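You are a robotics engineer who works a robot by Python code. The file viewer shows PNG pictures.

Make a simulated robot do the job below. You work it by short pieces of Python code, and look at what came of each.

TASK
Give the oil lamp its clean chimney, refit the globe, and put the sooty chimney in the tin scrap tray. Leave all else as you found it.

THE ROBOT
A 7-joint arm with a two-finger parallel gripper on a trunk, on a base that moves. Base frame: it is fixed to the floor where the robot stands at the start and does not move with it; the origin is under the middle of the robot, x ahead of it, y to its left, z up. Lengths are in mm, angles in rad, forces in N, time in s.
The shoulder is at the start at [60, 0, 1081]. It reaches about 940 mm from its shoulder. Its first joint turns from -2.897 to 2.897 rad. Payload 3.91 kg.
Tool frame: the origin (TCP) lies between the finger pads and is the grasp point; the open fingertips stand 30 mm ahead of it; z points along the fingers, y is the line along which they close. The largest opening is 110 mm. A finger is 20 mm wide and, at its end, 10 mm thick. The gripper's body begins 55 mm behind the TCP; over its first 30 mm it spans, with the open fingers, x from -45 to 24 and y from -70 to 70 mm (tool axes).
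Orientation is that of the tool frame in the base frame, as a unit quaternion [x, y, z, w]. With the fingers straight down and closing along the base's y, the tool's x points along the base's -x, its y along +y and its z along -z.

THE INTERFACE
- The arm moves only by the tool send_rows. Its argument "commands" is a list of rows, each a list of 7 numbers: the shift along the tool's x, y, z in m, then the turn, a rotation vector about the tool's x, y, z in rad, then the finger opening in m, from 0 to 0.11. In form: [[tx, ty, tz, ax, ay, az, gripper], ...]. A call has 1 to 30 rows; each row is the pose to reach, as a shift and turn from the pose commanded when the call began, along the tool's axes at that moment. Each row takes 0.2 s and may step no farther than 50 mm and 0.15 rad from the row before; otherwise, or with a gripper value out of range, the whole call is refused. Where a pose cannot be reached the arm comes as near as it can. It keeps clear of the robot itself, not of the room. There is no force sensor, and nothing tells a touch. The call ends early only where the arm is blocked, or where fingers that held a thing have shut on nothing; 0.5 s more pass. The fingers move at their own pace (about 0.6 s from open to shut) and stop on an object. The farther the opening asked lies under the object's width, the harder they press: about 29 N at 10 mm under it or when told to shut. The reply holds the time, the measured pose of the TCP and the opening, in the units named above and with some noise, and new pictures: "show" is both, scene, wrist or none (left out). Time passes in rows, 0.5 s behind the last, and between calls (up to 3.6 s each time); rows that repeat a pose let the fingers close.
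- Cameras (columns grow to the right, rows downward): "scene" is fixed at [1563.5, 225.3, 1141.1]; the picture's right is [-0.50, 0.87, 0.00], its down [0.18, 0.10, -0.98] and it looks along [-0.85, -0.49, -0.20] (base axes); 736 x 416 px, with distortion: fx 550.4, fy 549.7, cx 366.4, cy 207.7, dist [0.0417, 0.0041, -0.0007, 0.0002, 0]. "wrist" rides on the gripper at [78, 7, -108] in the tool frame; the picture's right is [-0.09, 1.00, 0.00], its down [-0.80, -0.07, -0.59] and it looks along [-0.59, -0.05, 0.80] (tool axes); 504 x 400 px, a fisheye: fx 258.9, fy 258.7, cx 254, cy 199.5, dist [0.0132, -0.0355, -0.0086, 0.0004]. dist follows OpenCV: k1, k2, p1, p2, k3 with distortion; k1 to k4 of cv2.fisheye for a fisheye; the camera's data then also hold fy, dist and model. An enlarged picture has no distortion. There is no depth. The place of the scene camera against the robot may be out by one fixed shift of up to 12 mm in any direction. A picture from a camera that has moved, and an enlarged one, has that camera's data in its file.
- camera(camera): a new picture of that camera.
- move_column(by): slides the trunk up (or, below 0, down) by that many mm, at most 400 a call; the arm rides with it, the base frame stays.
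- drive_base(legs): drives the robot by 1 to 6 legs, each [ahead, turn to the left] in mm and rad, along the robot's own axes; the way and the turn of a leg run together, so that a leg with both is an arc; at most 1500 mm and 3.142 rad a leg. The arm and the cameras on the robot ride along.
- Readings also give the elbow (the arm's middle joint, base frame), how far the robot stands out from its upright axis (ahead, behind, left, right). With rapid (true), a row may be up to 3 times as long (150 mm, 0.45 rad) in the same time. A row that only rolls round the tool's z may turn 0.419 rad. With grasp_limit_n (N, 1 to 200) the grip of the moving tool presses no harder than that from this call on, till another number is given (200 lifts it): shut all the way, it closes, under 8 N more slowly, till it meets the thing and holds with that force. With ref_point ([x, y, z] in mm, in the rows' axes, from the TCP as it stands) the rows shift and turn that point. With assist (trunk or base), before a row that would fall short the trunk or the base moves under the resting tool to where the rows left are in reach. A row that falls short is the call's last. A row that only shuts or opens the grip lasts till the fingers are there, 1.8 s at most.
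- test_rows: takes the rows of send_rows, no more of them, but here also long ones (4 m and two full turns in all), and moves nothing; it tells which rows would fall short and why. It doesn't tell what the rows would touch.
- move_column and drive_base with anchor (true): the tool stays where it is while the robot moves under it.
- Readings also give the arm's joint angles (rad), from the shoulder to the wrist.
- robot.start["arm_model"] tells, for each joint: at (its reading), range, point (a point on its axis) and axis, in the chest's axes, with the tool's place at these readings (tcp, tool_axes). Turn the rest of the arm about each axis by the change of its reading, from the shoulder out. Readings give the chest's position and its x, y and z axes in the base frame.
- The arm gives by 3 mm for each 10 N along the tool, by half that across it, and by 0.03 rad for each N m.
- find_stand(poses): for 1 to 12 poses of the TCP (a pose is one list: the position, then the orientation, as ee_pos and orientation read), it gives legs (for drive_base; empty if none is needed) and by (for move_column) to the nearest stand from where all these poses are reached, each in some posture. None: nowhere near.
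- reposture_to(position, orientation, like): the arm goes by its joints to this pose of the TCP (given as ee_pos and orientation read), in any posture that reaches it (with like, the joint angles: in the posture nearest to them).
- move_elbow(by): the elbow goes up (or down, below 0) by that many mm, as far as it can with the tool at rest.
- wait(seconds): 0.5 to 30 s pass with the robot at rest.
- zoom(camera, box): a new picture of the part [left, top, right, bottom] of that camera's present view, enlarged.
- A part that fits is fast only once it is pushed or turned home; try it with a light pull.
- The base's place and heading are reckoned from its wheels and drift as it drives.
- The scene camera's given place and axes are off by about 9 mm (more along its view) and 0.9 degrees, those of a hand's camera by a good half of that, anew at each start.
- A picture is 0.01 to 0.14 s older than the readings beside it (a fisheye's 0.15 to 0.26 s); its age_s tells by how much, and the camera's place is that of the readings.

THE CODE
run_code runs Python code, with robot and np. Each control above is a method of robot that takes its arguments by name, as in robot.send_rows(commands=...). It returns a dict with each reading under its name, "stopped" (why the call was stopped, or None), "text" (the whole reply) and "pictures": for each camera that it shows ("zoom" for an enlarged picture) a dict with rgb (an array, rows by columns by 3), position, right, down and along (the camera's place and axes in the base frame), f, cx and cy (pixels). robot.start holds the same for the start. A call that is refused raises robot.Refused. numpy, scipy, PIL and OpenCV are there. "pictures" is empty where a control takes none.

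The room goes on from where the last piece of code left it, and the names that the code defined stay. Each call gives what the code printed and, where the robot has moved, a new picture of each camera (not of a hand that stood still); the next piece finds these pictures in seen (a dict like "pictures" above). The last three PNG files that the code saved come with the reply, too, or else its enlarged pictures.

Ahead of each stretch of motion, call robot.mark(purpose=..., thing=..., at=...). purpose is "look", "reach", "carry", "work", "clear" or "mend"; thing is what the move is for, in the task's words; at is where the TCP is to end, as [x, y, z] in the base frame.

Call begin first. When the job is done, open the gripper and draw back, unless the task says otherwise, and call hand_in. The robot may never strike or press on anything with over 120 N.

Request:
begin()

```text
The code runs in /workdir/runs/start0.
t: 0.0
ee_pos: [201.2, -397.4, 1043.8]
orientation: [0.0, 1.0, 0.0, 0.0]
finger_gap: 109.9
joint angles: [1.199, 0.239, -0.035, 2.019, 0.01, 0.883, -1.239]
elbow: [104.7, -119.6, 1443.0]
trunk travel left (down, up): [-526.0, 84.0]
robot x, y, heading: [-2.9, -0.1, 0.003]
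stands out: [252.0, 250.0, 258.0, 467.0]
chest position: [-1.0, -0.7, 1079.8]
chest axes: [[1.0, 0.0, 0.0], [0.0, 1.0, 0.0001], [0.0, -0.0001, 1.0]]
at 0 s; pictures: scene, wrist
```

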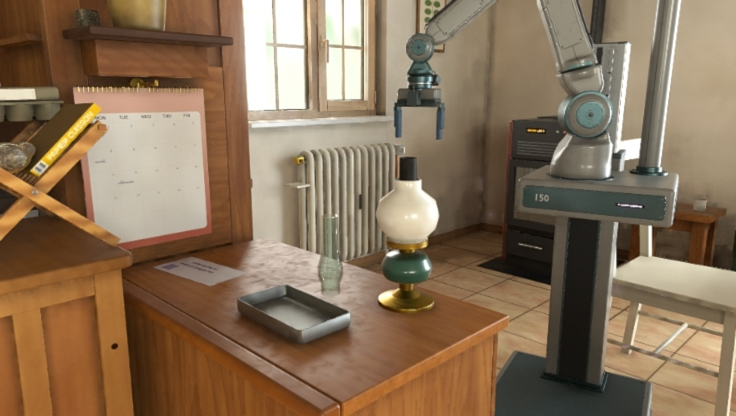

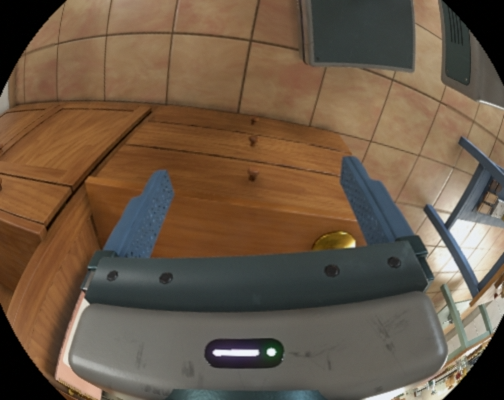

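```python
print(robot.start.keys())
print(robot.start['arm_model'])
for k,v in robot.start['pictures'].items():
    print(k,{a:b for a,b in v.items() if a!='rgb'})
from PIL import Image
z1=robot.zoom(camera='scene',box=[340,140,480,320])['pictures']['zoom']
print({a:b for a,b in z1.items() if a!='rgb'},z1['rgb'].shape)
z2=robot.zoom(camera='scene',box=[220,200,380,350])['pictures']['zoom']
z3=robot.zoom(camera='scene',box=[145,240,255,300])['pictures']['zoom']
```

```text
dict_keys(['stopped', 'text', 't', 'ee_pos', 'orientation', 'finger_gap', 'joint angles', 'elbow', 'trunk travel left (down, up)', 'robot x, y, heading', 'stands out', 'chest position', 'chest axes', 'pictures', 'arm_model'])
{'at': [1.19834, 0.23911, -0.03473, 2.01917, 0.01065, 0.88331, -1.23901], 'range': [[-2.86234, 2.86234], [-1.46608, 2.05949], [-2.56563, 2.56563], [0.03491, 2.56563], [-2.86234, 2.86234], [-2.00713, 2.00713], [-3.00197, 3.00197]], 'point': [[60.0, 0.1, -159.9], [60.0, 0.1, 0.1], [69.8, -25.1, 110.8], [104.9, -118.4, 360.3], [141.3, -222.8, 318.5], [201.2, -396.7, 167.4], [201.2, -396.7, 97.4]], 'axis': [[0.0, -0.0001, -1.0], [0.9315, 0.3638, 0.0], [0.0862, -0.2206, 0.9715], [0.9432, 0.3322, -0.0082], [0.2518, -0.7307, -0.6345], [0.9454, 0.3258, 0.0], [0.0001, -0.0001, -1.0]], 'slides': [False, False, False, False, False, False, False], 'tcp': [201.2, -396.8, -37.6], 'tool_axes': [[-1.0, 0.0, -0.0001], [0.0, 1.0, -0.0001], [0.0001, -0.0001, -1.0]]}
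scene {'position': array([1563.5,  225.3, 1141.1]), 'right': array([-0.4983,  0.867 ,  0.    ]), 'down': array([ 0.1771,  0.1018, -0.9789]), 'along': array([-0.8487, -0.4878, -0.2042]), 'f': 550.4, 'cx': 366.4, 'cy': 207.7, 'fy': 549.7, 'dist': array([ 0.0417,  0.0041, -0.0007,  0.0002,  0.    ]), 'model': 'radial', 'age_s': 0.021}
wrist {'position': array([ 123.1, -391.3, 1151.8]), 'right': array([ 0.0865,  0.9962, -0.    ]), 'down': array([ 0.8005, -0.0695,  0.5954]), 'along': array([ 0.5931, -0.0515, -0.8035]), 'f': 258.9, 'cx': 254.0, 'cy': 199.5, 'fy': 258.7, 'dist': array([ 0.0132, -0.0355, -0.0086,  0.0004]), 'model': 'fisheye', 'age_s': 0.243}
{'position': array([1563.5,  225.3, 1141.1]), 'right': array([-0.4983,  0.867 ,  0.    ]), 'down': array([ 0.1771,  0.1018, -0.9789]), 'along': array([-0.8487, -0.4878, -0.2042]), 'f': 1272.2, 'cx': 267.3, 'cy': 156.4, 'age_s': 0.021} (416, 736, 3)
at 0 s; pictures: 002_zoom.png, 003_zoom.png, 004_zoom.png
```

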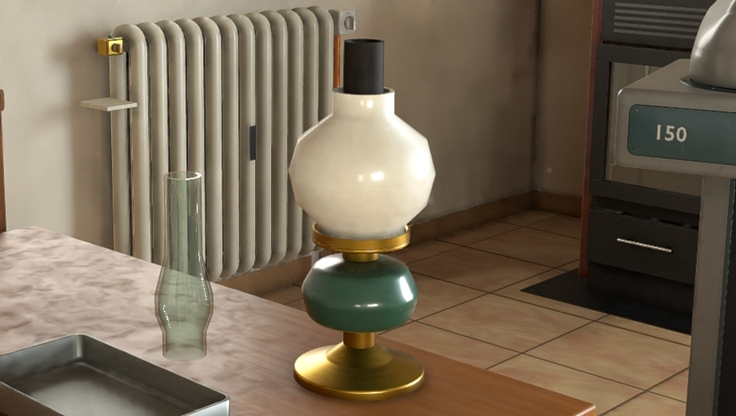

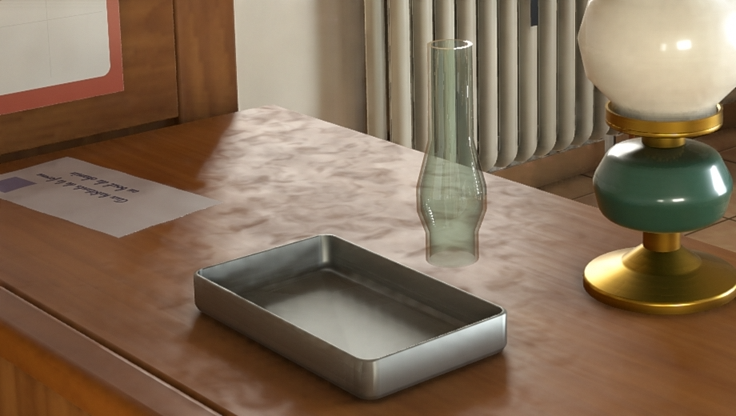

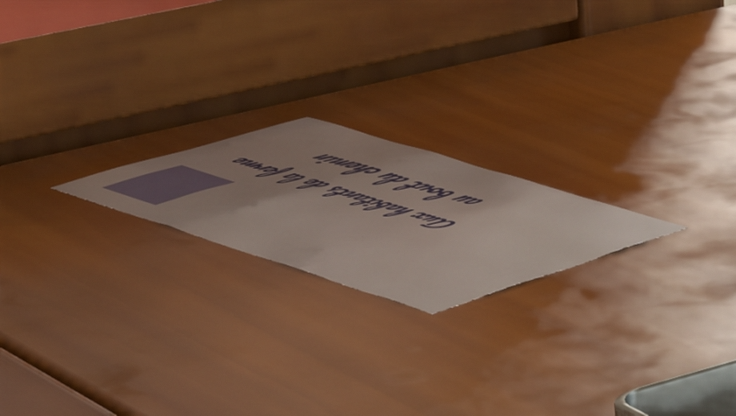

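```python
import cv2
from scipy.spatial.transform import Rotation as Rot
def Z(cam,box):
    return robot.zoom(camera=cam,box=box)['pictures']['zoom']
za=Z('scene',[350,150,470,218])
zb=Z('scene',[350,205,470,273])
zc=Z('scene',[350,255,470,323])
for z in (za,zb,zc): print({a:b for a,b in z.items() if a in('f','cx','cy','along')})
```

```text
{'along': array([-0.8487, -0.4878, -0.2042]), 'f': 3361.6, 'cx': 102.1, 'cy': 352.8}
{'along': array([-0.8487, -0.4878, -0.2042]), 'f': 3361.6, 'cx': 102.1, 'cy': 16.5}
{'along': array([-0.8487, -0.4878, -0.2042]), 'f': 3365.6, 'cx': 101.8, 'cy': -289.2}
at 0 s; pictures: 005_zoom.png, 006_zoom.png, 007_zoom.png
```

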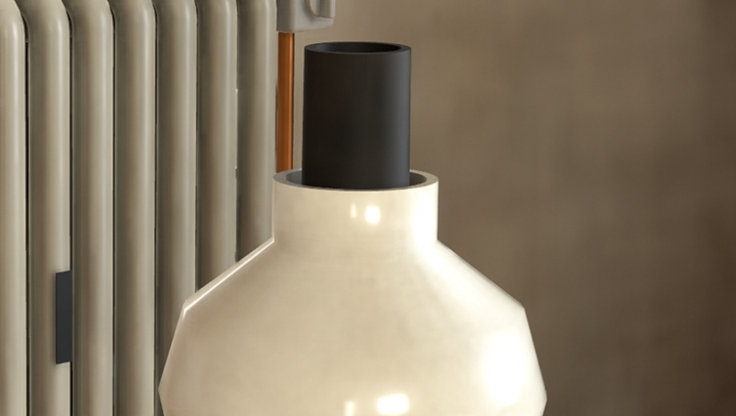

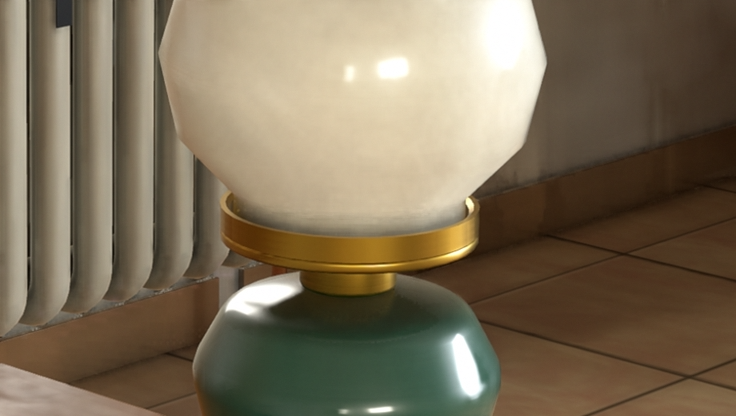

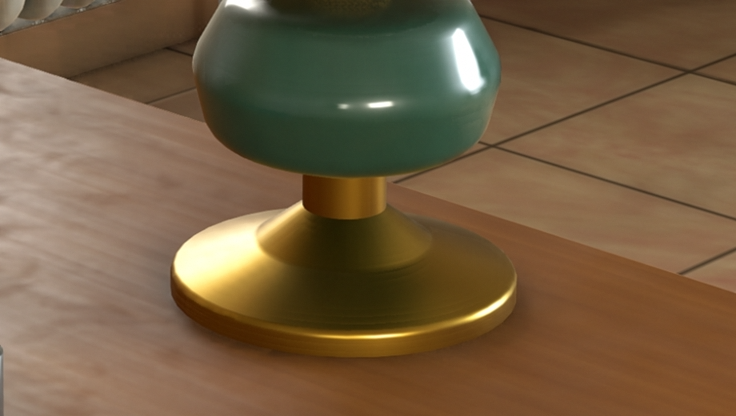

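```python
zw=Z('wrist',[290,200,380,270])
zw2=Z('wrist',[60,80,400,280])
zd=Z('scene',[270,208,400,298])
for z in (zw,zw2,zd): print({a:b for a,b in z.items() if a!='rgb'},z['rgb'].shape)
```

```text
{'position': array([ 123.1, -391.3, 1151.8]), 'right': array([ 0.0865,  0.9962, -0.    ]), 'down': array([ 0.8005, -0.0695,  0.5954]), 'along': array([ 0.5931, -0.0515, -0.8035]), 'f': 1247.8, 'cx': -174.9, 'cy': 60.5, 'age_s': 0.243} (504, 504, 3)
{'position': array([ 123.1, -391.3, 1151.8]), 'right': array([ 0.0865,  0.9962, -0.    ]), 'down': array([ 0.8005, -0.0695,  0.5954]), 'along': array([ 0.5931, -0.0515, -0.8035]), 'f': 286.8, 'cx': 304.3, 'cy': 286.8, 'age_s': 0.243} (504, 504, 3)
{'position': array([1563.5,  225.3, 1141.1]), 'right': array([-0.4983,  0.867 ,  0.    ]), 'down': array([ 0.1771,  0.1018, -0.9789]), 'along': array([-0.8487, -0.4878, -0.2042]), 'f': 2544.4, 'cx': 512.9, 'cy': -1.6, 'age_s': 0.021} (416, 736, 3)
at 0 s; pictures: 008_zoom.png, 009_zoom.png, 010_zoom.png
```

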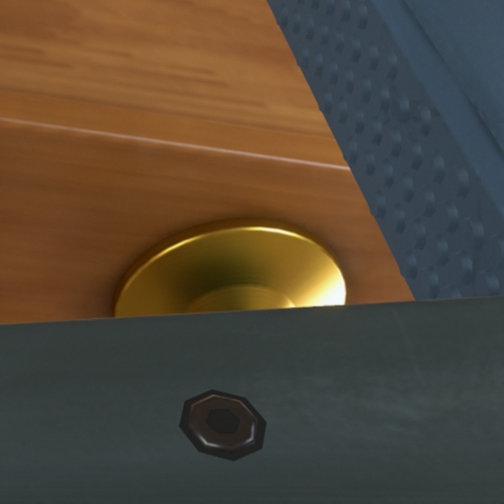

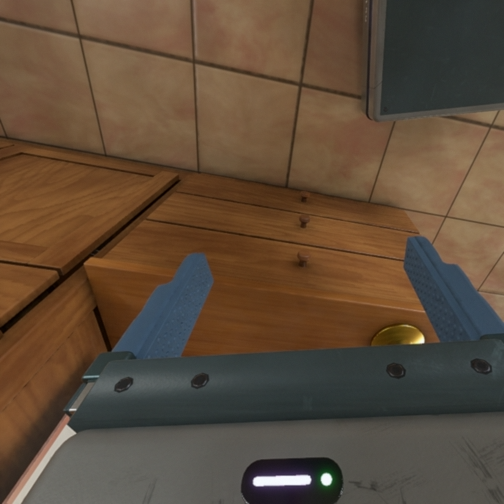

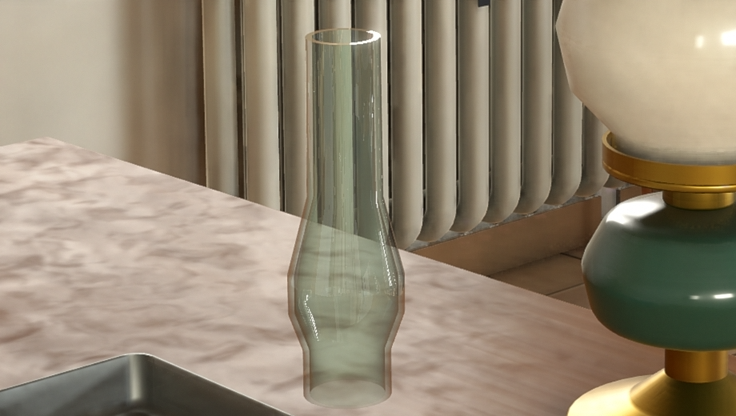

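```python
from scipy.optimize import least_squares
def ray(p,u,v):
    if p.get('model')=='fisheye':
        K=np.array([[p['f'],0,p['cx']],[0,p['fy'],p['cy']],[0,0,1]])
        x,y=cv2.fisheye.undistortPoints(np.array([[[u,v]]],float),K,np.array(p['dist']))[0,0]
    elif p.get('model')=='radial':
        K=np.array([[p['f'],0,p['cx']],[0,p['fy'],p['cy']],[0,0,1]])
        x,y=cv2.undistortPoints(np.array([[[u,v]]],float),K,np.array(p['dist']))[0,0]
    else:
        x=(u-p['cx'])/p['f'];y=(v-p['cy'])/p['f']
    d=x*np.array(p['right'])+y*np.array(p['down'])+np.array(p['along'])
    return np.array(p['position'],float),d/np.linalg.norm(d)
def proj(p,X):
    X=np.atleast_2d(np.array(X,float))
    d=X-p['position']; c=np.stack([d@p['right'],d@p['down'],d@p['along']],1)
    if p.get('model')=='fisheye':
        K=np.array([[p['f'],0,p['cx']],[0,p['fy'],p['cy']],[0,0,1]])
        return cv2.fisheye.projectPoints(c[None],np.zeros(3),np.zeros(3),K,np.array(p['dist']))[0][0]
    if p.get('model')=='radial':
        K=np.array([[p['f'],0,p['cx']],[0,p['fy'],p['cy']],[0,0,1]])
        return cv2.projectPoints(c,np.zeros(3),np.zeros(3),K,np.array(p['dist']))[0][:,0]
    return np.stack([p['f']*c[:,0]/c[:,2]+p['cx'],p['f']*c[:,1]/c[:,2]+p['cy']],1)
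def onz(p,u,v,z):
    o,d=ray(p,u,v);return o+d*(z-o[2])/d[2]
def tri(rs):
    A=np.zeros((3,3));b=np.zeros(3)
    for o,d in rs:
        M=np.eye(3)-np.outer(d,d);A+=M;b+=M@o
    X=np.linalg.solve(A,b)
    return X,[np.linalg.norm(np.cross(X-o,d)) for o,d in rs]
ps=[(172,272),(190,298),(240,323),(330,337),(400,333),(470,318),(505,296),(516,275),(490,240),(200,234),(250,213),(440,221)]
pw=[(117,303),(140,268),(180,241),(225,227),(270,227),(305,238),(335,264),(345,290)]
def res(q):
    r=[np.linalg.norm(onz(zc,u,v,q[2])[:2]-q[:2])-q[3] for u,v in ps]
    r+=[np.linalg.norm(onz(zw,u,v,q[2])[:2]-q[:2])-q[3] for u,v in pw]
    return r
s=least_squares(res,[600,-250,750,60]);print(s.x,np.round(s.fun,1))
zg=Z('scene',[360,80,480,148])
for y in(-65,-55,55,65):
  for x in(-10,10):
    print(x,y,proj(zg,[201.2+x,-397.4+y,1043.8-30]))
```

```text
[ 605.18176732 -233.45586528  730.28532716   57.67345858] [-1.1 -0.3  1.6  1.8 -0.1 -0.  -0.6  0.1  1.2 -1.3  2.3  0.8 -1.7 -0.8
  0.4  1.3  0.6 -0.6 -1.9 -1.5]
-10 -65 [[233.89816734 364.77953404]]
10 -65 [[213.79802426 368.0124221 ]]
-10 -55 [[253.74543894 365.70143265]]
10 -55 [[233.80406955 368.95520676]]
-10 55 [[480.77329526 376.24679472]]
10 55 [[462.7508054  379.74431911]]
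-10 65 [[502.23813559 377.24382882]]
10 65 [[484.40684949 380.76485994]]
at 0 s; pictures: 011_zoom.png
```

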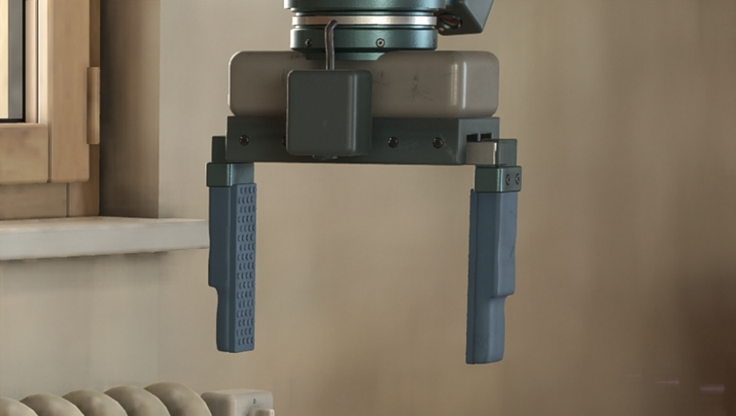

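```python
def sil(p,uL,vL,uR,vR,ax):
    # silhouette pair -> height, diameter, lateral offset
    out=[]
    for u,v in((uL,vL),(uR,vR)):
        o,d=ray(p,u,v); t=((np.array(ax)-o[:2])@d[:2])/(d[:2]@d[:2]); X=o+t*d
        n=np.array([d[1],-d[0]]);n/=np.linalg.norm(n)
        out.append((X[2],(X[:2]-ax)@n))
    return np.round([(out[0][0]+out[1][0])/2,out[1][1]-out[0][1],(out[1][1]+out[0][1])/2],1)
L=np.array([605.2,-233.5])
for n,p,a in [('soot top',za,(304,47,411,48)),('globe top',za,(273,178,438,180)),('neck bot',za,(273,238,437,240)),('sh',za,(184,304,524,308)),('max',zb,(159,57,547,63)),('low',zb,(178,138,526,146)),('ring top',zb,(220,203,479,208)),('ring bot',zb,(222,240,478,245)),('globe base',zb,(236,200,467,200)),('font',zb,(193,370,501,380)),('foot',zc,(171,272,517,280)),('footb',zc,(171,292,517,298))]:
    print(n,sil(p,*a,L))
for zt in (722,):
    C=onz(zd,347,392,zt);print('clean',C)
    for n,a in [('top',(306,36,381,36)),('n',(306,195,383,195)),('b1',(288,272,404,272)),('b2',(288,308,404,308)),('b3',(303,352,391,352)),('bot',(304,392,391,392))]:
        print(n,sil(zd,*a,C[:2]))
    print('tray bottom',[onz(z2,u,v,zt).round() for u,v in[(196,310),(368,402),(507,347)]])
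    print('tray top',[onz(z2,u,v,zt+30).round() for u,v in[(190,272),(368,364),(511,311),(326,232)]])
    S=robot.start['pictures']['scene']
    print('desk',[onz(S,u,v,zt).round() for u,v in[(509,317),(341,404),(261,239),(124,280),(130,266)]])
    print('env',[onz(z3,u,v,zt).round() for u,v in[(52,187),(308,117),(686,228),(433,313)]])
    W=robot.start['pictures']['wrist']
    print('desk w',[onz(zw,u,v,zt).round() for u,v in[(0,120),(350,168)]],onz(zw2,85,262,zt))
Image.fromarray(S['rgb']).resize((1472,832),Image.LANCZOS).save('s.png')
```

```text
soot top [1.0187e+03 3.3700e+01 9.0000e-01]
globe top [9.768e+02 5.240e+01 9.000e-01]
neck bot [957.4  52.3   1. ]
sh [9.360e+02 1.087e+02 9.000e-01]
max [906.6 124.7   1. ]
low [879.3 112.5   1.1]
ring top [8.577e+02 8.410e+01 7.000e-01]
ring bot [845.2  83.3   1.1]
globe base [859.4  75.    1.4]
font [8.003e+02 1.011e+02 7.000e-01]
foot [7.289e+02 1.148e+02 7.000e-01]
footb [722.2 115.    0.8]
clean [ 633.90150959 -397.62197614  722.        ]
top [8.91e+02 3.36e+01 7.00e-01]
n [8.168e+02 3.500e+01 1.000e-01]
b1 [7.803e+02 5.300e+01 4.000e-01]
b2 [7.63e+02 5.32e+01 1.00e-01]
b3 [7.416e+02 4.050e+01 3.000e-01]
bot [7.221e+02 4.020e+01 3.000e-01]
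tray bottom [array([ 810., -497.,  722.]), array([ 867., -305.,  722.]), array([ 755., -274.,  722.])]
tray top [array([ 815., -496.,  752.]), array([ 876., -297.,  752.]), array([ 763., -265.,  752.]), array([ 702., -465.,  752.])]
desk [array([572., -32., 722.]), array([ 984., -148.,  722.]), array([ 365., -819.,  722.]), array([ 796., -852.,  722.]), array([ 721., -929.,  722.])]
env [array([ 700., -874.,  722.]), array([ 591., -860.,  722.]), array([ 620., -642.,  722.]), array([ 728., -655.,  722.])]
desk w [array([ 480., -344.,  722.]), array([ 522., -185.,  722.])] [ 353.20430848 -797.09304584  722.        ]
at 0 s; pictures: s.png
```

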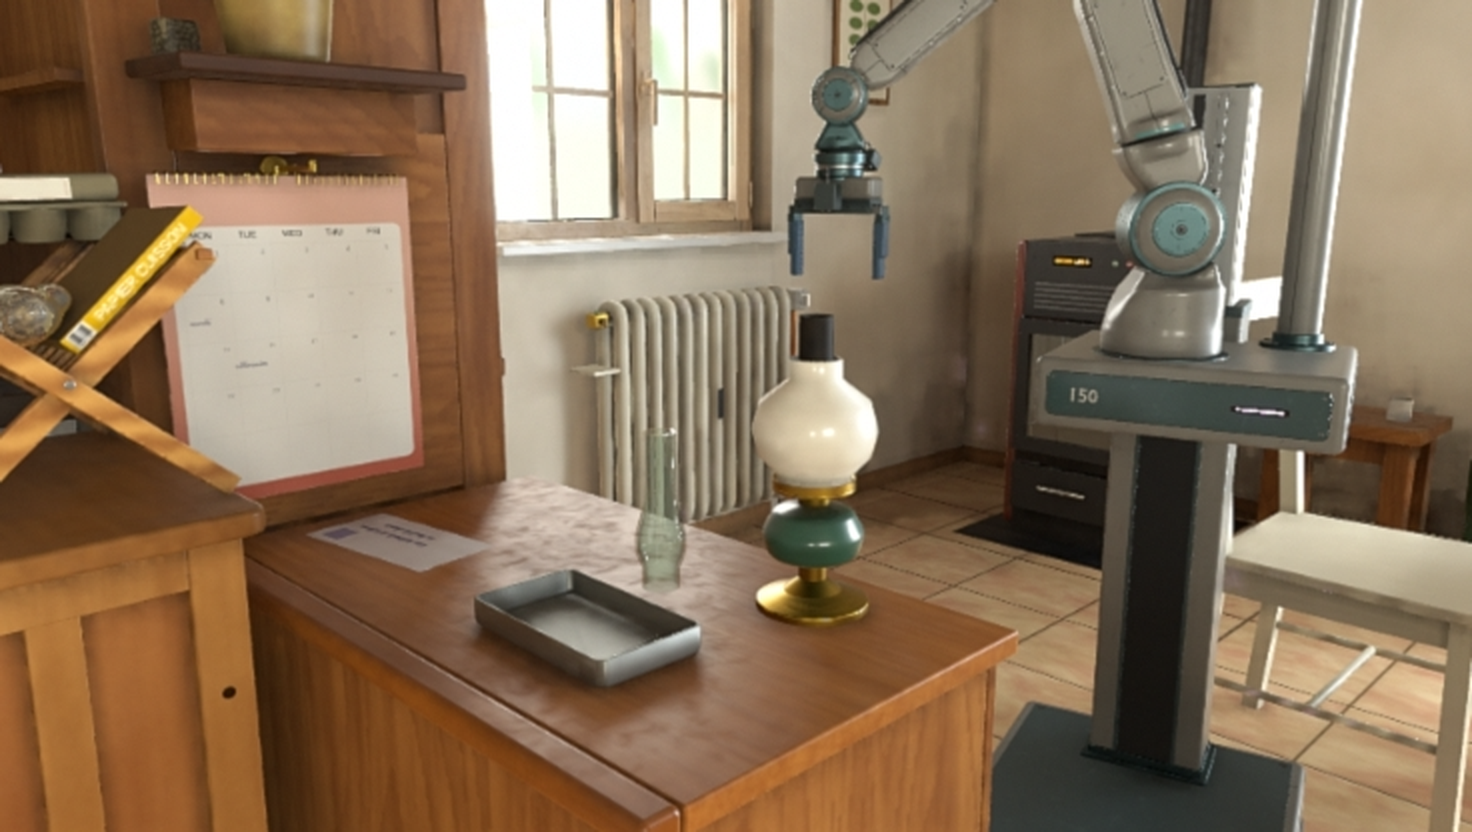

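```python
np.set_printoptions(suppress=True,precision=3,linewidth=150)
r=robot.camera(camera='scene');print(r.keys(),r['text'])
AM=robot.start['arm_model']
def fk(q,chest):
    R=np.eye(3);t=np.zeros(3);pts=[]
    for i in range(7):
        p=np.array(AM['point'][i]);a=np.array(AM['axis'][i]);a=a/np.linalg.norm(a)
        pts.append(R@p+t+chest)
        Ri=Rot.from_rotvec(a*(q[i]-AM['at'][i])).as_matrix()
        t=R@(p-Ri@p)+t;R=R@Ri
    return R@np.array(AM['tcp'])+t+chest,R@np.array(AM['tool_axes']).T,np.array(pts)
R0=np.diag([-1.,1,-1])
def Rz(d): return Rot.from_euler('z',d,degrees=True).as_matrix()
def Ry(d): return Rot.from_euler('y',d,degrees=True).as_matrix()
def Q(R): return list(Rot.from_matrix(R).as_quat())
RG=Rz(-64.5)@R0
print(RG)
print('base corner',onz(W,305,66,150),onz(W,414,70,150),onz(W,305,66,100))
for n,v in[('knob',(251,176)),('knob',(252,142))]: print(ray(W,*v))
e=np.array([0.28,0.96,0]);up=np.array([0,0,1.])
def frame(z,y):
    z=np.array(z,float);z/=np.linalg.norm(z);y=np.array(y,float);y-=z*(y@z);y/=np.linalg.norm(y);return np.stack([np.cross(y,z),y,z],1)
uu=np.array([0.96,-0.28,0])
s_,c_=np.sin(np.radians(50)),np.cos(np.radians(50))
Rs=frame(s_*e-c_*up,uu); Rl=frame(-c_*e-s_*up,uu)
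poses=[[605,-233,988]+Q(RG),[605,-233,1180]+Q(RG),[540,-530,860]+Q(RG),[634,-398,880]+Q(RG),list(np.array([605,-233,975])-18*Rs[:,2])+Q(Rs),list(np.array([789,-381,745])+40*e-18*Rl[:,2])+Q(Rl)]
poses=[[float(x) for x in p] for p in poses]
print(robot.find_stand(poses=poses)['text'])
print(robot.find_stand(poses=poses[:5])['text'])
print(robot.find_stand(poses=poses[:4]+[[780,-370,885]+[float(x) for x in Q(RG)]])['text'])
```

```text
dict_keys(['stopped', 'text', 'taken', 'pictures']) taken
[[-0.431  0.903  0.   ]
 [ 0.903  0.431  0.   ]
 [ 0.     0.    -1.   ]]
base corner [ 255.455 -210.072  150.   ] [242.27  276.646 150.   ] [ 262.061 -201.027  100.   ]
(array([ 123.1, -391.3, 1151.8]), array([ 0.517, -0.057, -0.854]))
(array([ 123.1, -391.3, 1151.8]), array([ 0.401, -0.043, -0.915]))
legs: [[0.0, -0.321], [237.2, 0.0], [0.0, 0.321]]
by: 0.0
legs: [[0.0, -0.464], [167.7, 0.0], [0.0, 0.464]]
by: 0.0
legs: [[0.0, -0.321], [237.2, 0.0], [0.0, 0.321]]
by: 0.0
at 0 s; pictures: scene, wrist
```

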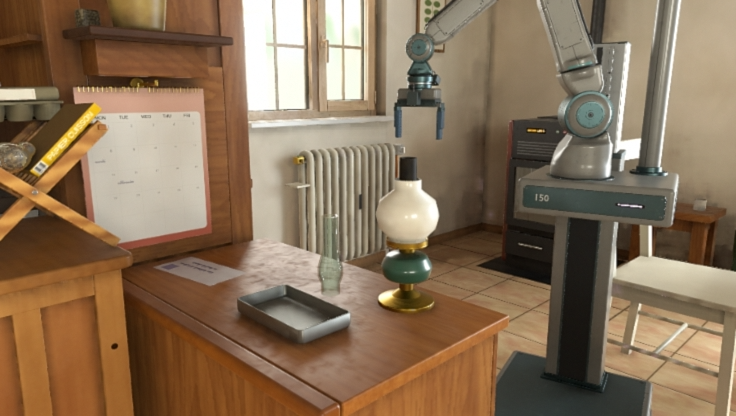

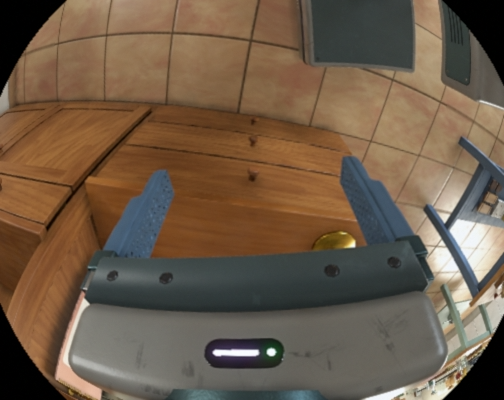

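```python
lo,hi=np.array(AM['range']).T
def ik(P,R,base,q0,cz=1080):
    Rb=Rot.from_euler('z',base[2]).as_matrix()
    Pl=Rb.T@(np.array(P,float)-[base[0],base[1],cz]);Rl_=Rb.T@R
    def f(q):
        p,Rr,_=fk(q,np.zeros(3))
        return np.r_[p-Pl,300*Rot.from_matrix(Rr.T@Rl_).as_rotvec(),0.5*(q-q0)]
    s=least_squares(f,np.clip(q0,lo+1e-3,hi-1e-3),bounds=(lo,hi));return s.x,np.linalg.norm(s.fun[:6])
q0=np.array(AM['at'])
for base in([198,-27,-0.27],):
    q=q0
    for p in poses:
        q,er=ik(p[:3],Rot.from_quat(p[3:]).as_matrix(),base,q);print(np.round(p[:3]),q,round(er,1))
print('chair legs',onz(S,627,352,0),onz(S,722,415,60))
print('blue chair',onz(W,425,207,0),onz(W,460,140,0))
print('desk foot',onz(W,255,115,0),onz(W,338,135,0),onz(W,155,105,0))
```

```text
[ 605. -233.  988.] [ 0.254  0.281  0.029  2.154 -0.013  0.707  0.639] 0.0
[ 605. -233. 1180.] [ 0.256  0.041  0.029  1.847 -0.001  1.254  0.628] 0.0
[ 540. -530.  860.] [ 0.799  0.838  0.038  1.596 -0.044  0.709  0.116] 0.0
[ 634. -398.  880.] [ 0.505  0.716  0.028  1.78  -0.031  0.646  0.397] 0.0
[ 601. -246.  987.] [0.759 0.565 0.203 1.972 0.652 1.224 0.601] 0.0
[ 803. -331.  759.] [-0.45   1.408 -0.812  1.293  0.184  0.71   1.636] 0.0
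chair legs [-1015.578    86.294     0.   ] [-536.094  411.004   60.   ]
blue chair [1134.762  670.844    0.   ] [634.892 813.328   0.   ]
desk foot [ 492.77  -418.799    0.   ] [616.568 -20.874   0.   ] [ 381.095 -881.352    0.   ]
at 0 s; pictures: none, as the robot has not moved
```

```python
robot.mark(purpose='reach',thing='globe',at=[605,-233,988])
r=robot.drive_base(legs=[[200,-0.27]])
print(r['text'])
zg2=Z('scene',[320,80,440,148]); rd=r
```

```text
t: 2.0
ee_pos: [280.7, -461.7, 1042.8]
orientation: [0.132, 0.991, 0.0, 0.0]
finger_gap: 109.9
joint angles: [1.199, 0.241, -0.035, 2.019, 0.01, 0.883, -1.239]
elbow: [258.4, -166.5, 1441.2]
trunk travel left (down, up): [-526.0, 84.0]
robot x, y, heading: [191.0, -24.8, -0.268]
stands out: [255.0, 253.0, 258.0, 467.0]
chest position: [191.0, -25.3, 1081.9]
chest axes: [[0.965, -0.2621, 0.0002], [0.2621, 0.965, 0.0001], [-0.0002, 0.0, 1.0]]
at 2 s; pictures: scene, wrist, 018_zoom.png
```

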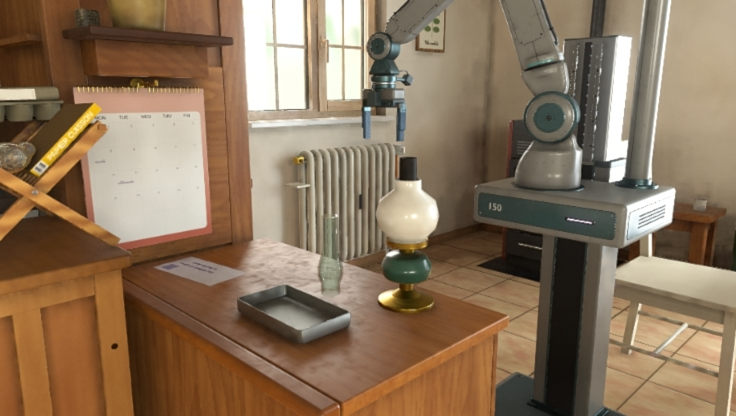

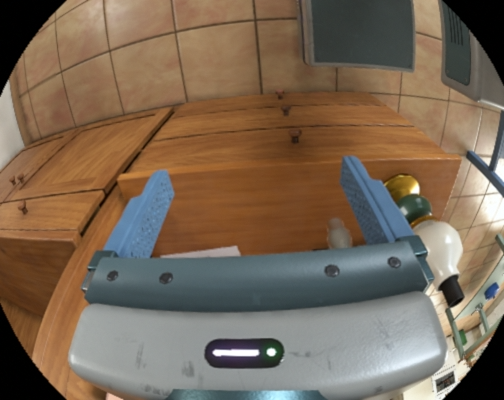

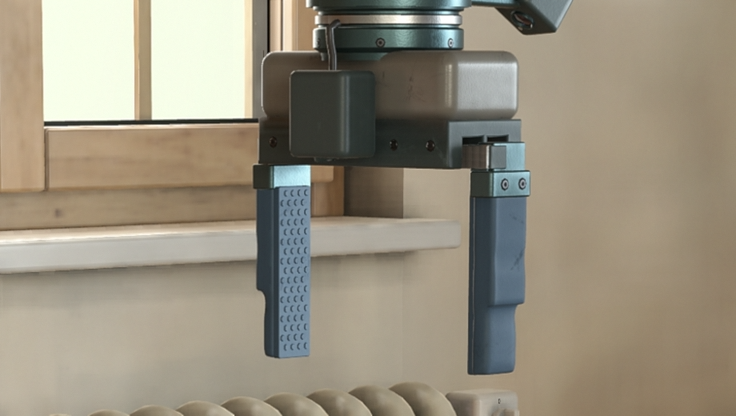

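```python
W1=seen['wrist']
zw3=Z('wrist',[405,215,485,315])
print({a:b for a,b in zw3.items() if a!='rgb'})
Rd=Rot.from_quat(rd['orientation']).as_matrix();Pd=np.array(rd['ee_pos'])
for y in(-65,-55,55,65):
  for x in(-10,10):
    print(x,y,proj(zg2,Pd+Rd@[x,y,30]))
print(tri([ray(W1,456.5,302),ray(za,357.5,47.5)]))
print(tri([ray(W1,447,279),ray(za,355.5,179)]))
def crop(p,box,s,name):
    Image.fromarray(p['rgb']).crop(box).resize(((box[2]-box[0])*s,(box[3]-box[1])*s),Image.BICUBIC).save(name)
crop(W1,(310,160,490,320),5,'c.png')
for i in range(4): print(robot.camera(camera='wrist')['pictures']['wrist']['position'])
```

```text
{'position': array([ 208.1, -435. , 1151.6]), 'right': array([0.345, 0.939, 0.001]), 'down': array([ 0.755, -0.278,  0.594]), 'along': array([ 0.558, -0.204, -0.804]), 'f': 594.0, 'cx': -392.6, 'cy': 7.4, 'age_s': 0.256}
-10 -65 [[263.465 374.845]]
10 -65 [[295.497 372.107]]
-10 -55 [[279.471 376.237]]
10 -55 [[311.503 373.473]]
-10 55 [[465.959 392.451]]
10 55 [[497.895 389.381]]
-10 65 [[483.921 394.013]]
10 65 [[515.837 390.912]]
(array([ 595.271, -239.831, 1017.206]), [np.float64(2.3723576517303187), np.float64(2.3723576517301224)])
(array([ 586.731, -243.096,  973.377]), [np.float64(1.6522534780460199), np.float64(1.6522534780458769)])
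[ 208.1 -435.  1151.6]
[ 208.1 -435.  1151.6]
[ 208.1 -435.  1151.6]
[ 208.1 -435.  1151.6]
at 2 s; pictures: c.png
```

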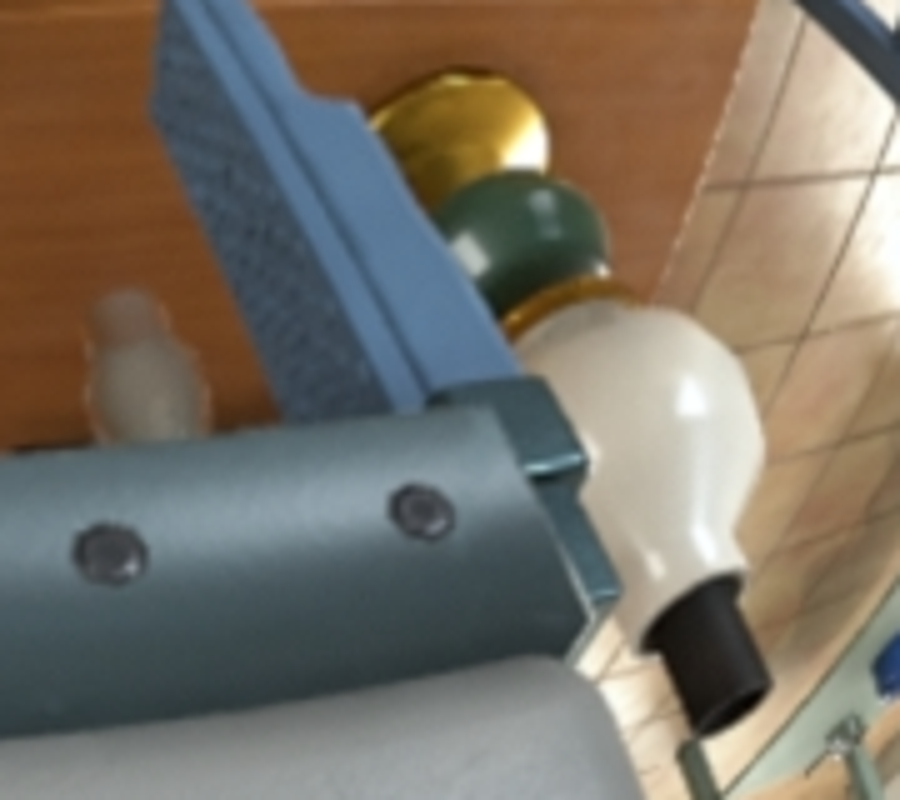

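```python
from scipy.spatial.transform import Slerp
from scipy.ndimage import gaussian_filter1d
cmd={'P':Pd.copy(),'R':Rz(np.degrees(-0.2652))@R0,'g':110.}
log=[]
def plan(wps,vmax=42,wmax=0.13,blend=25,nmin=2,ramp=2.0):
    # wps: list of (P,R,gap); corners rounded, speed eased at both ends
    Ps=[cmd['P']]+[np.array(w[0],float) for w in wps];Rs_=[cmd['R']]+[w[1] for w in wps];gs=[cmd['g']]+[w[2] for w in wps]
    d=[max(np.linalg.norm(Ps[i+1]-Ps[i]),Rot.from_matrix(Rs_[i].T@Rs_[i+1]).magnitude()*vmax/wmax,1e-2) for i in range(len(wps))]
    s=np.r_[0,np.cumsum(d)];N=600;ss=np.linspace(0,s[-1],N)
    P=np.stack([np.interp(ss,s,np.array(Ps)[:,k]) for k in range(3)],1);g=np.interp(ss,s,gs)
    q=Slerp(s,Rot.from_matrix(np.array(Rs_)))(np.clip(ss,0,s[-1])).as_quat()
    for i in range(1,N):
        if q[i]@q[i-1]<0:q[i]*=-1
    A=np.c_[P,q,g]
    if len(wps)>1 and blend>0:
        ext=np.r_[2*A[0]-A[:0:-1],A,2*A[-1]-A[-2::-1]]
        A=gaussian_filter1d(ext,blend/2/(s[-1]/N),axis=0,truncate=2.5)[N-1:2*N-1]
    n=max(nmin,int(np.ceil(s[-1]/vmax+ramp)))
    tt=(np.arange(n)+.5);v=np.minimum(1,np.minimum(tt,n-tt)/ramp);f=np.cumsum(v)/v.sum()
    B=np.stack([np.interp(f*(N-1),np.arange(N),A[:,k]) for k in range(8)],1)
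    return [(b[:3],Rot.from_quat(b[3:7]).as_matrix(),float(np.clip(b[7],0,110))) for b in B]
def rows(path):
    return [[float(x) for x in np.r_[cmd['R'].T@(p-cmd['P'])/1000,Rot.from_matrix(cmd['R'].T@R).as_rotvec(),g/1000]] for p,R,g in path]
def send(path,**kw):
    r=robot.send_rows(commands=rows(path),**kw)
    if r['stopped']:
        print('STOPPED',r['text']);cmd.update(P=np.array(r['ee_pos']),R=Rot.from_quat(r['orientation']).as_matrix(),g=path[-1][2])
    else: cmd.update(P=np.array(path[-1][0]),R=path[-1][1],g=path[-1][2])
    Rm=Rot.from_quat(r['orientation']).as_matrix()
    print('t',r['t'],'cmd',cmd['P'],'meas-cmd',np.array(r['ee_pos'])-cmd['P'],'rot',Rot.from_matrix(Rm@cmd['R'].T).as_rotvec(),'gap',r['finger_gap'],'q',r['joint angles'])
    log.append((dict(cmd),r));return r
path=plan([([520,-292,1100],Rz(-54)@R0,100),([601,-235.5,1075],RG,90)],blend=60)
for p in path: print(p[0],p[2])
print(robot.test_rows(commands=rows(path))['text'])
```

```text
[ 288.722 -456.011 1044.717] 109.66478958868304
[ 312.786 -438.946 1050.47 ] 108.65915835473204
[ 344.873 -416.192 1058.139] 107.318316709464
[ 376.959 -393.438 1065.809] 105.977475064196
[ 409.045 -370.684 1073.478] 104.63663341892799
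[ 441.132 -347.93  1081.148] 103.29579177366
[ 473.217 -325.177 1088.759] 101.94621551915732
[ 505.279 -302.482 1094.465] 100.31456938836628
[ 537.25  -280.003 1093.014] 97.6226383171637
[ 569.135 -257.728 1084.801] 93.92885703142211
[ 593.034 -241.057 1077.459] 90.98347844511026
[ 601.  -235.5 1075. ] 90.00000000000003
every row is in reach
at 2 s; pictures: scene, wrist
```

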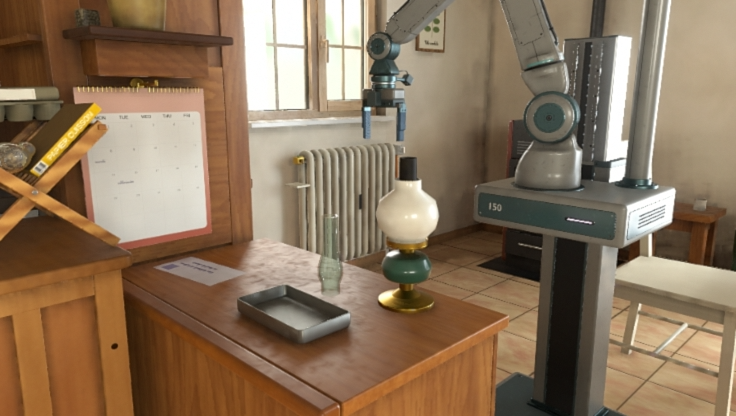

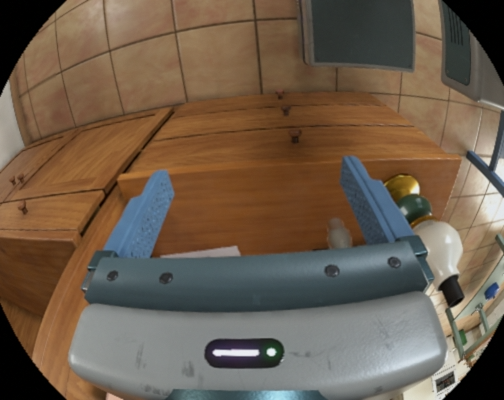

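```python
path=plan([([500,-306,1075],Rz(-50)@R0,100),([601,-235.5,1070],RG,90)],blend=60)
r=send(path,show='both');W2=r['pictures']['wrist'];r2=r
zs=Z('scene',[330,100,490,190]);zwa=Z('wrist',[160,130,350,290])
print({a:b for a,b in zs.items() if a in('f','cx','cy')},{a:b for a,b in zwa.items() if a!='rgb'})
```

```text
t 5.0 cmd [ 601.  -235.5 1070. ] meas-cmd [ 0.4 -0.1 -1. ] rot [-0.001  0.006 -0.001] gap 89.9 q [0.471, 0.168, 0.257, 2.039, -0.056, 0.944, 0.675]
{'f': 2536.6, 'cx': 167.6, 'cy': 496.5} {'position': array([ 573.8, -163.5, 1178.1]), 'right': array([ 0.938,  0.345, -0.003]), 'down': array([ 0.28 , -0.755,  0.594]), 'along': array([ 0.203, -0.558, -0.805]), 'f': 627.9, 'cx': 248.9, 'cy': 222.2, 'age_s': 0.236}
at 5 s; pictures: scene, wrist, 028_zoom.png, 029_zoom.png
```

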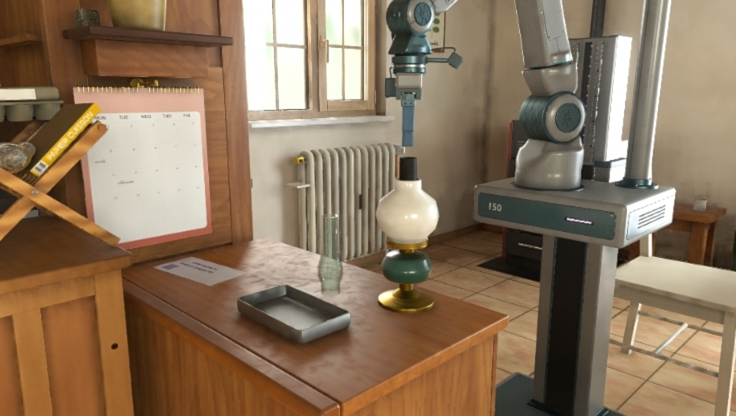

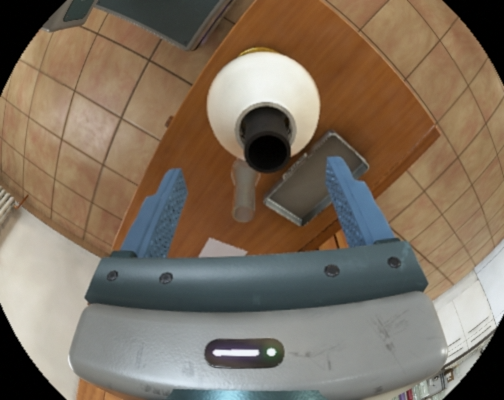

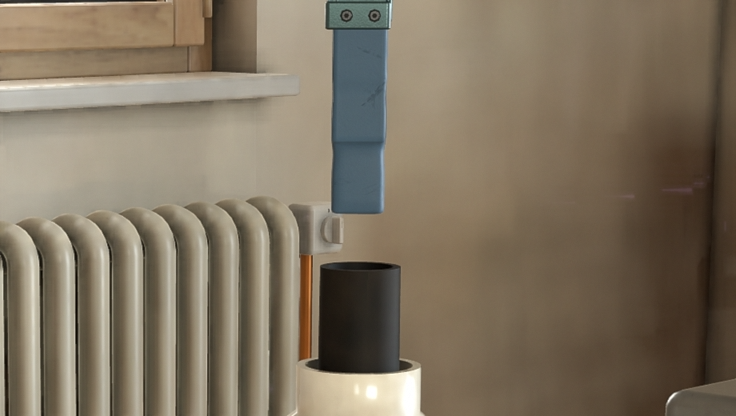

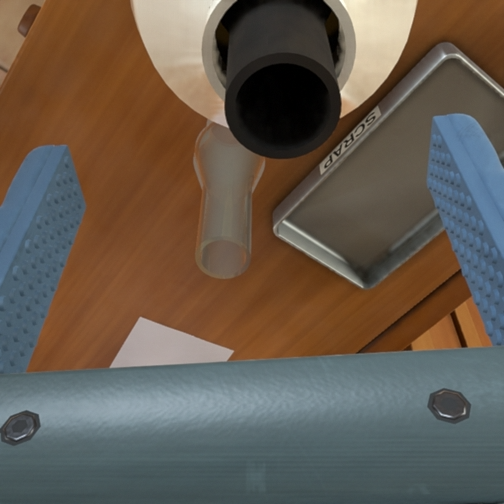

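```python
zwb=Z('wrist',[200,40,330,180]);zwc=Z('wrist',[225,120,375,235]);zwd=Z('wrist',[155,100,355,230])
for z in(zwb,zwc,zwd):print({a:b for a,b in z.items() if a in('f','cx','cy')})
def T(r): return np.array(r['ee_pos']),Rot.from_quat(r['orientation']).as_matrix()
P2,R2=T(r2)
for y in(-45,45):
  for x in(-10,10):
    print(x,y,proj(zwa,P2+R2@[x,y,30]),proj(zwd,P2+R2@[x,y,30]))
print(proj(zs,P2+R2@[10,55,30]),proj(zs,P2+R2@[-10,55,30]))
for i,z in enumerate((zwb,zwc,zwd)): crop(z,(0,0,504,504),2,f'c{i}.png')
```

```text
{'f': 761.8, 'cx': 211.4, 'cy': 561.3}
{'f': 789.2, 'cx': 91.4, 'cy': 328.6}
{'f': 586.8, 'cx': 249.1, 'cy': 340.7}
-10 -45 [[ 87.399 187.74 ]] [[ 98.17  308.495]]
10 -45 [[ 67.606 119.86 ]] [[ 79.672 245.059]]
-10 45 [[431.534 160.576]] [[419.78 283.11]]
10 45 [[438.375  88.436]] [[426.173 215.692]]
[[382.881 230.38 ]] [[332.454 230.044]]
at 5 s; pictures: c0.png, c1.png, c2.png
```

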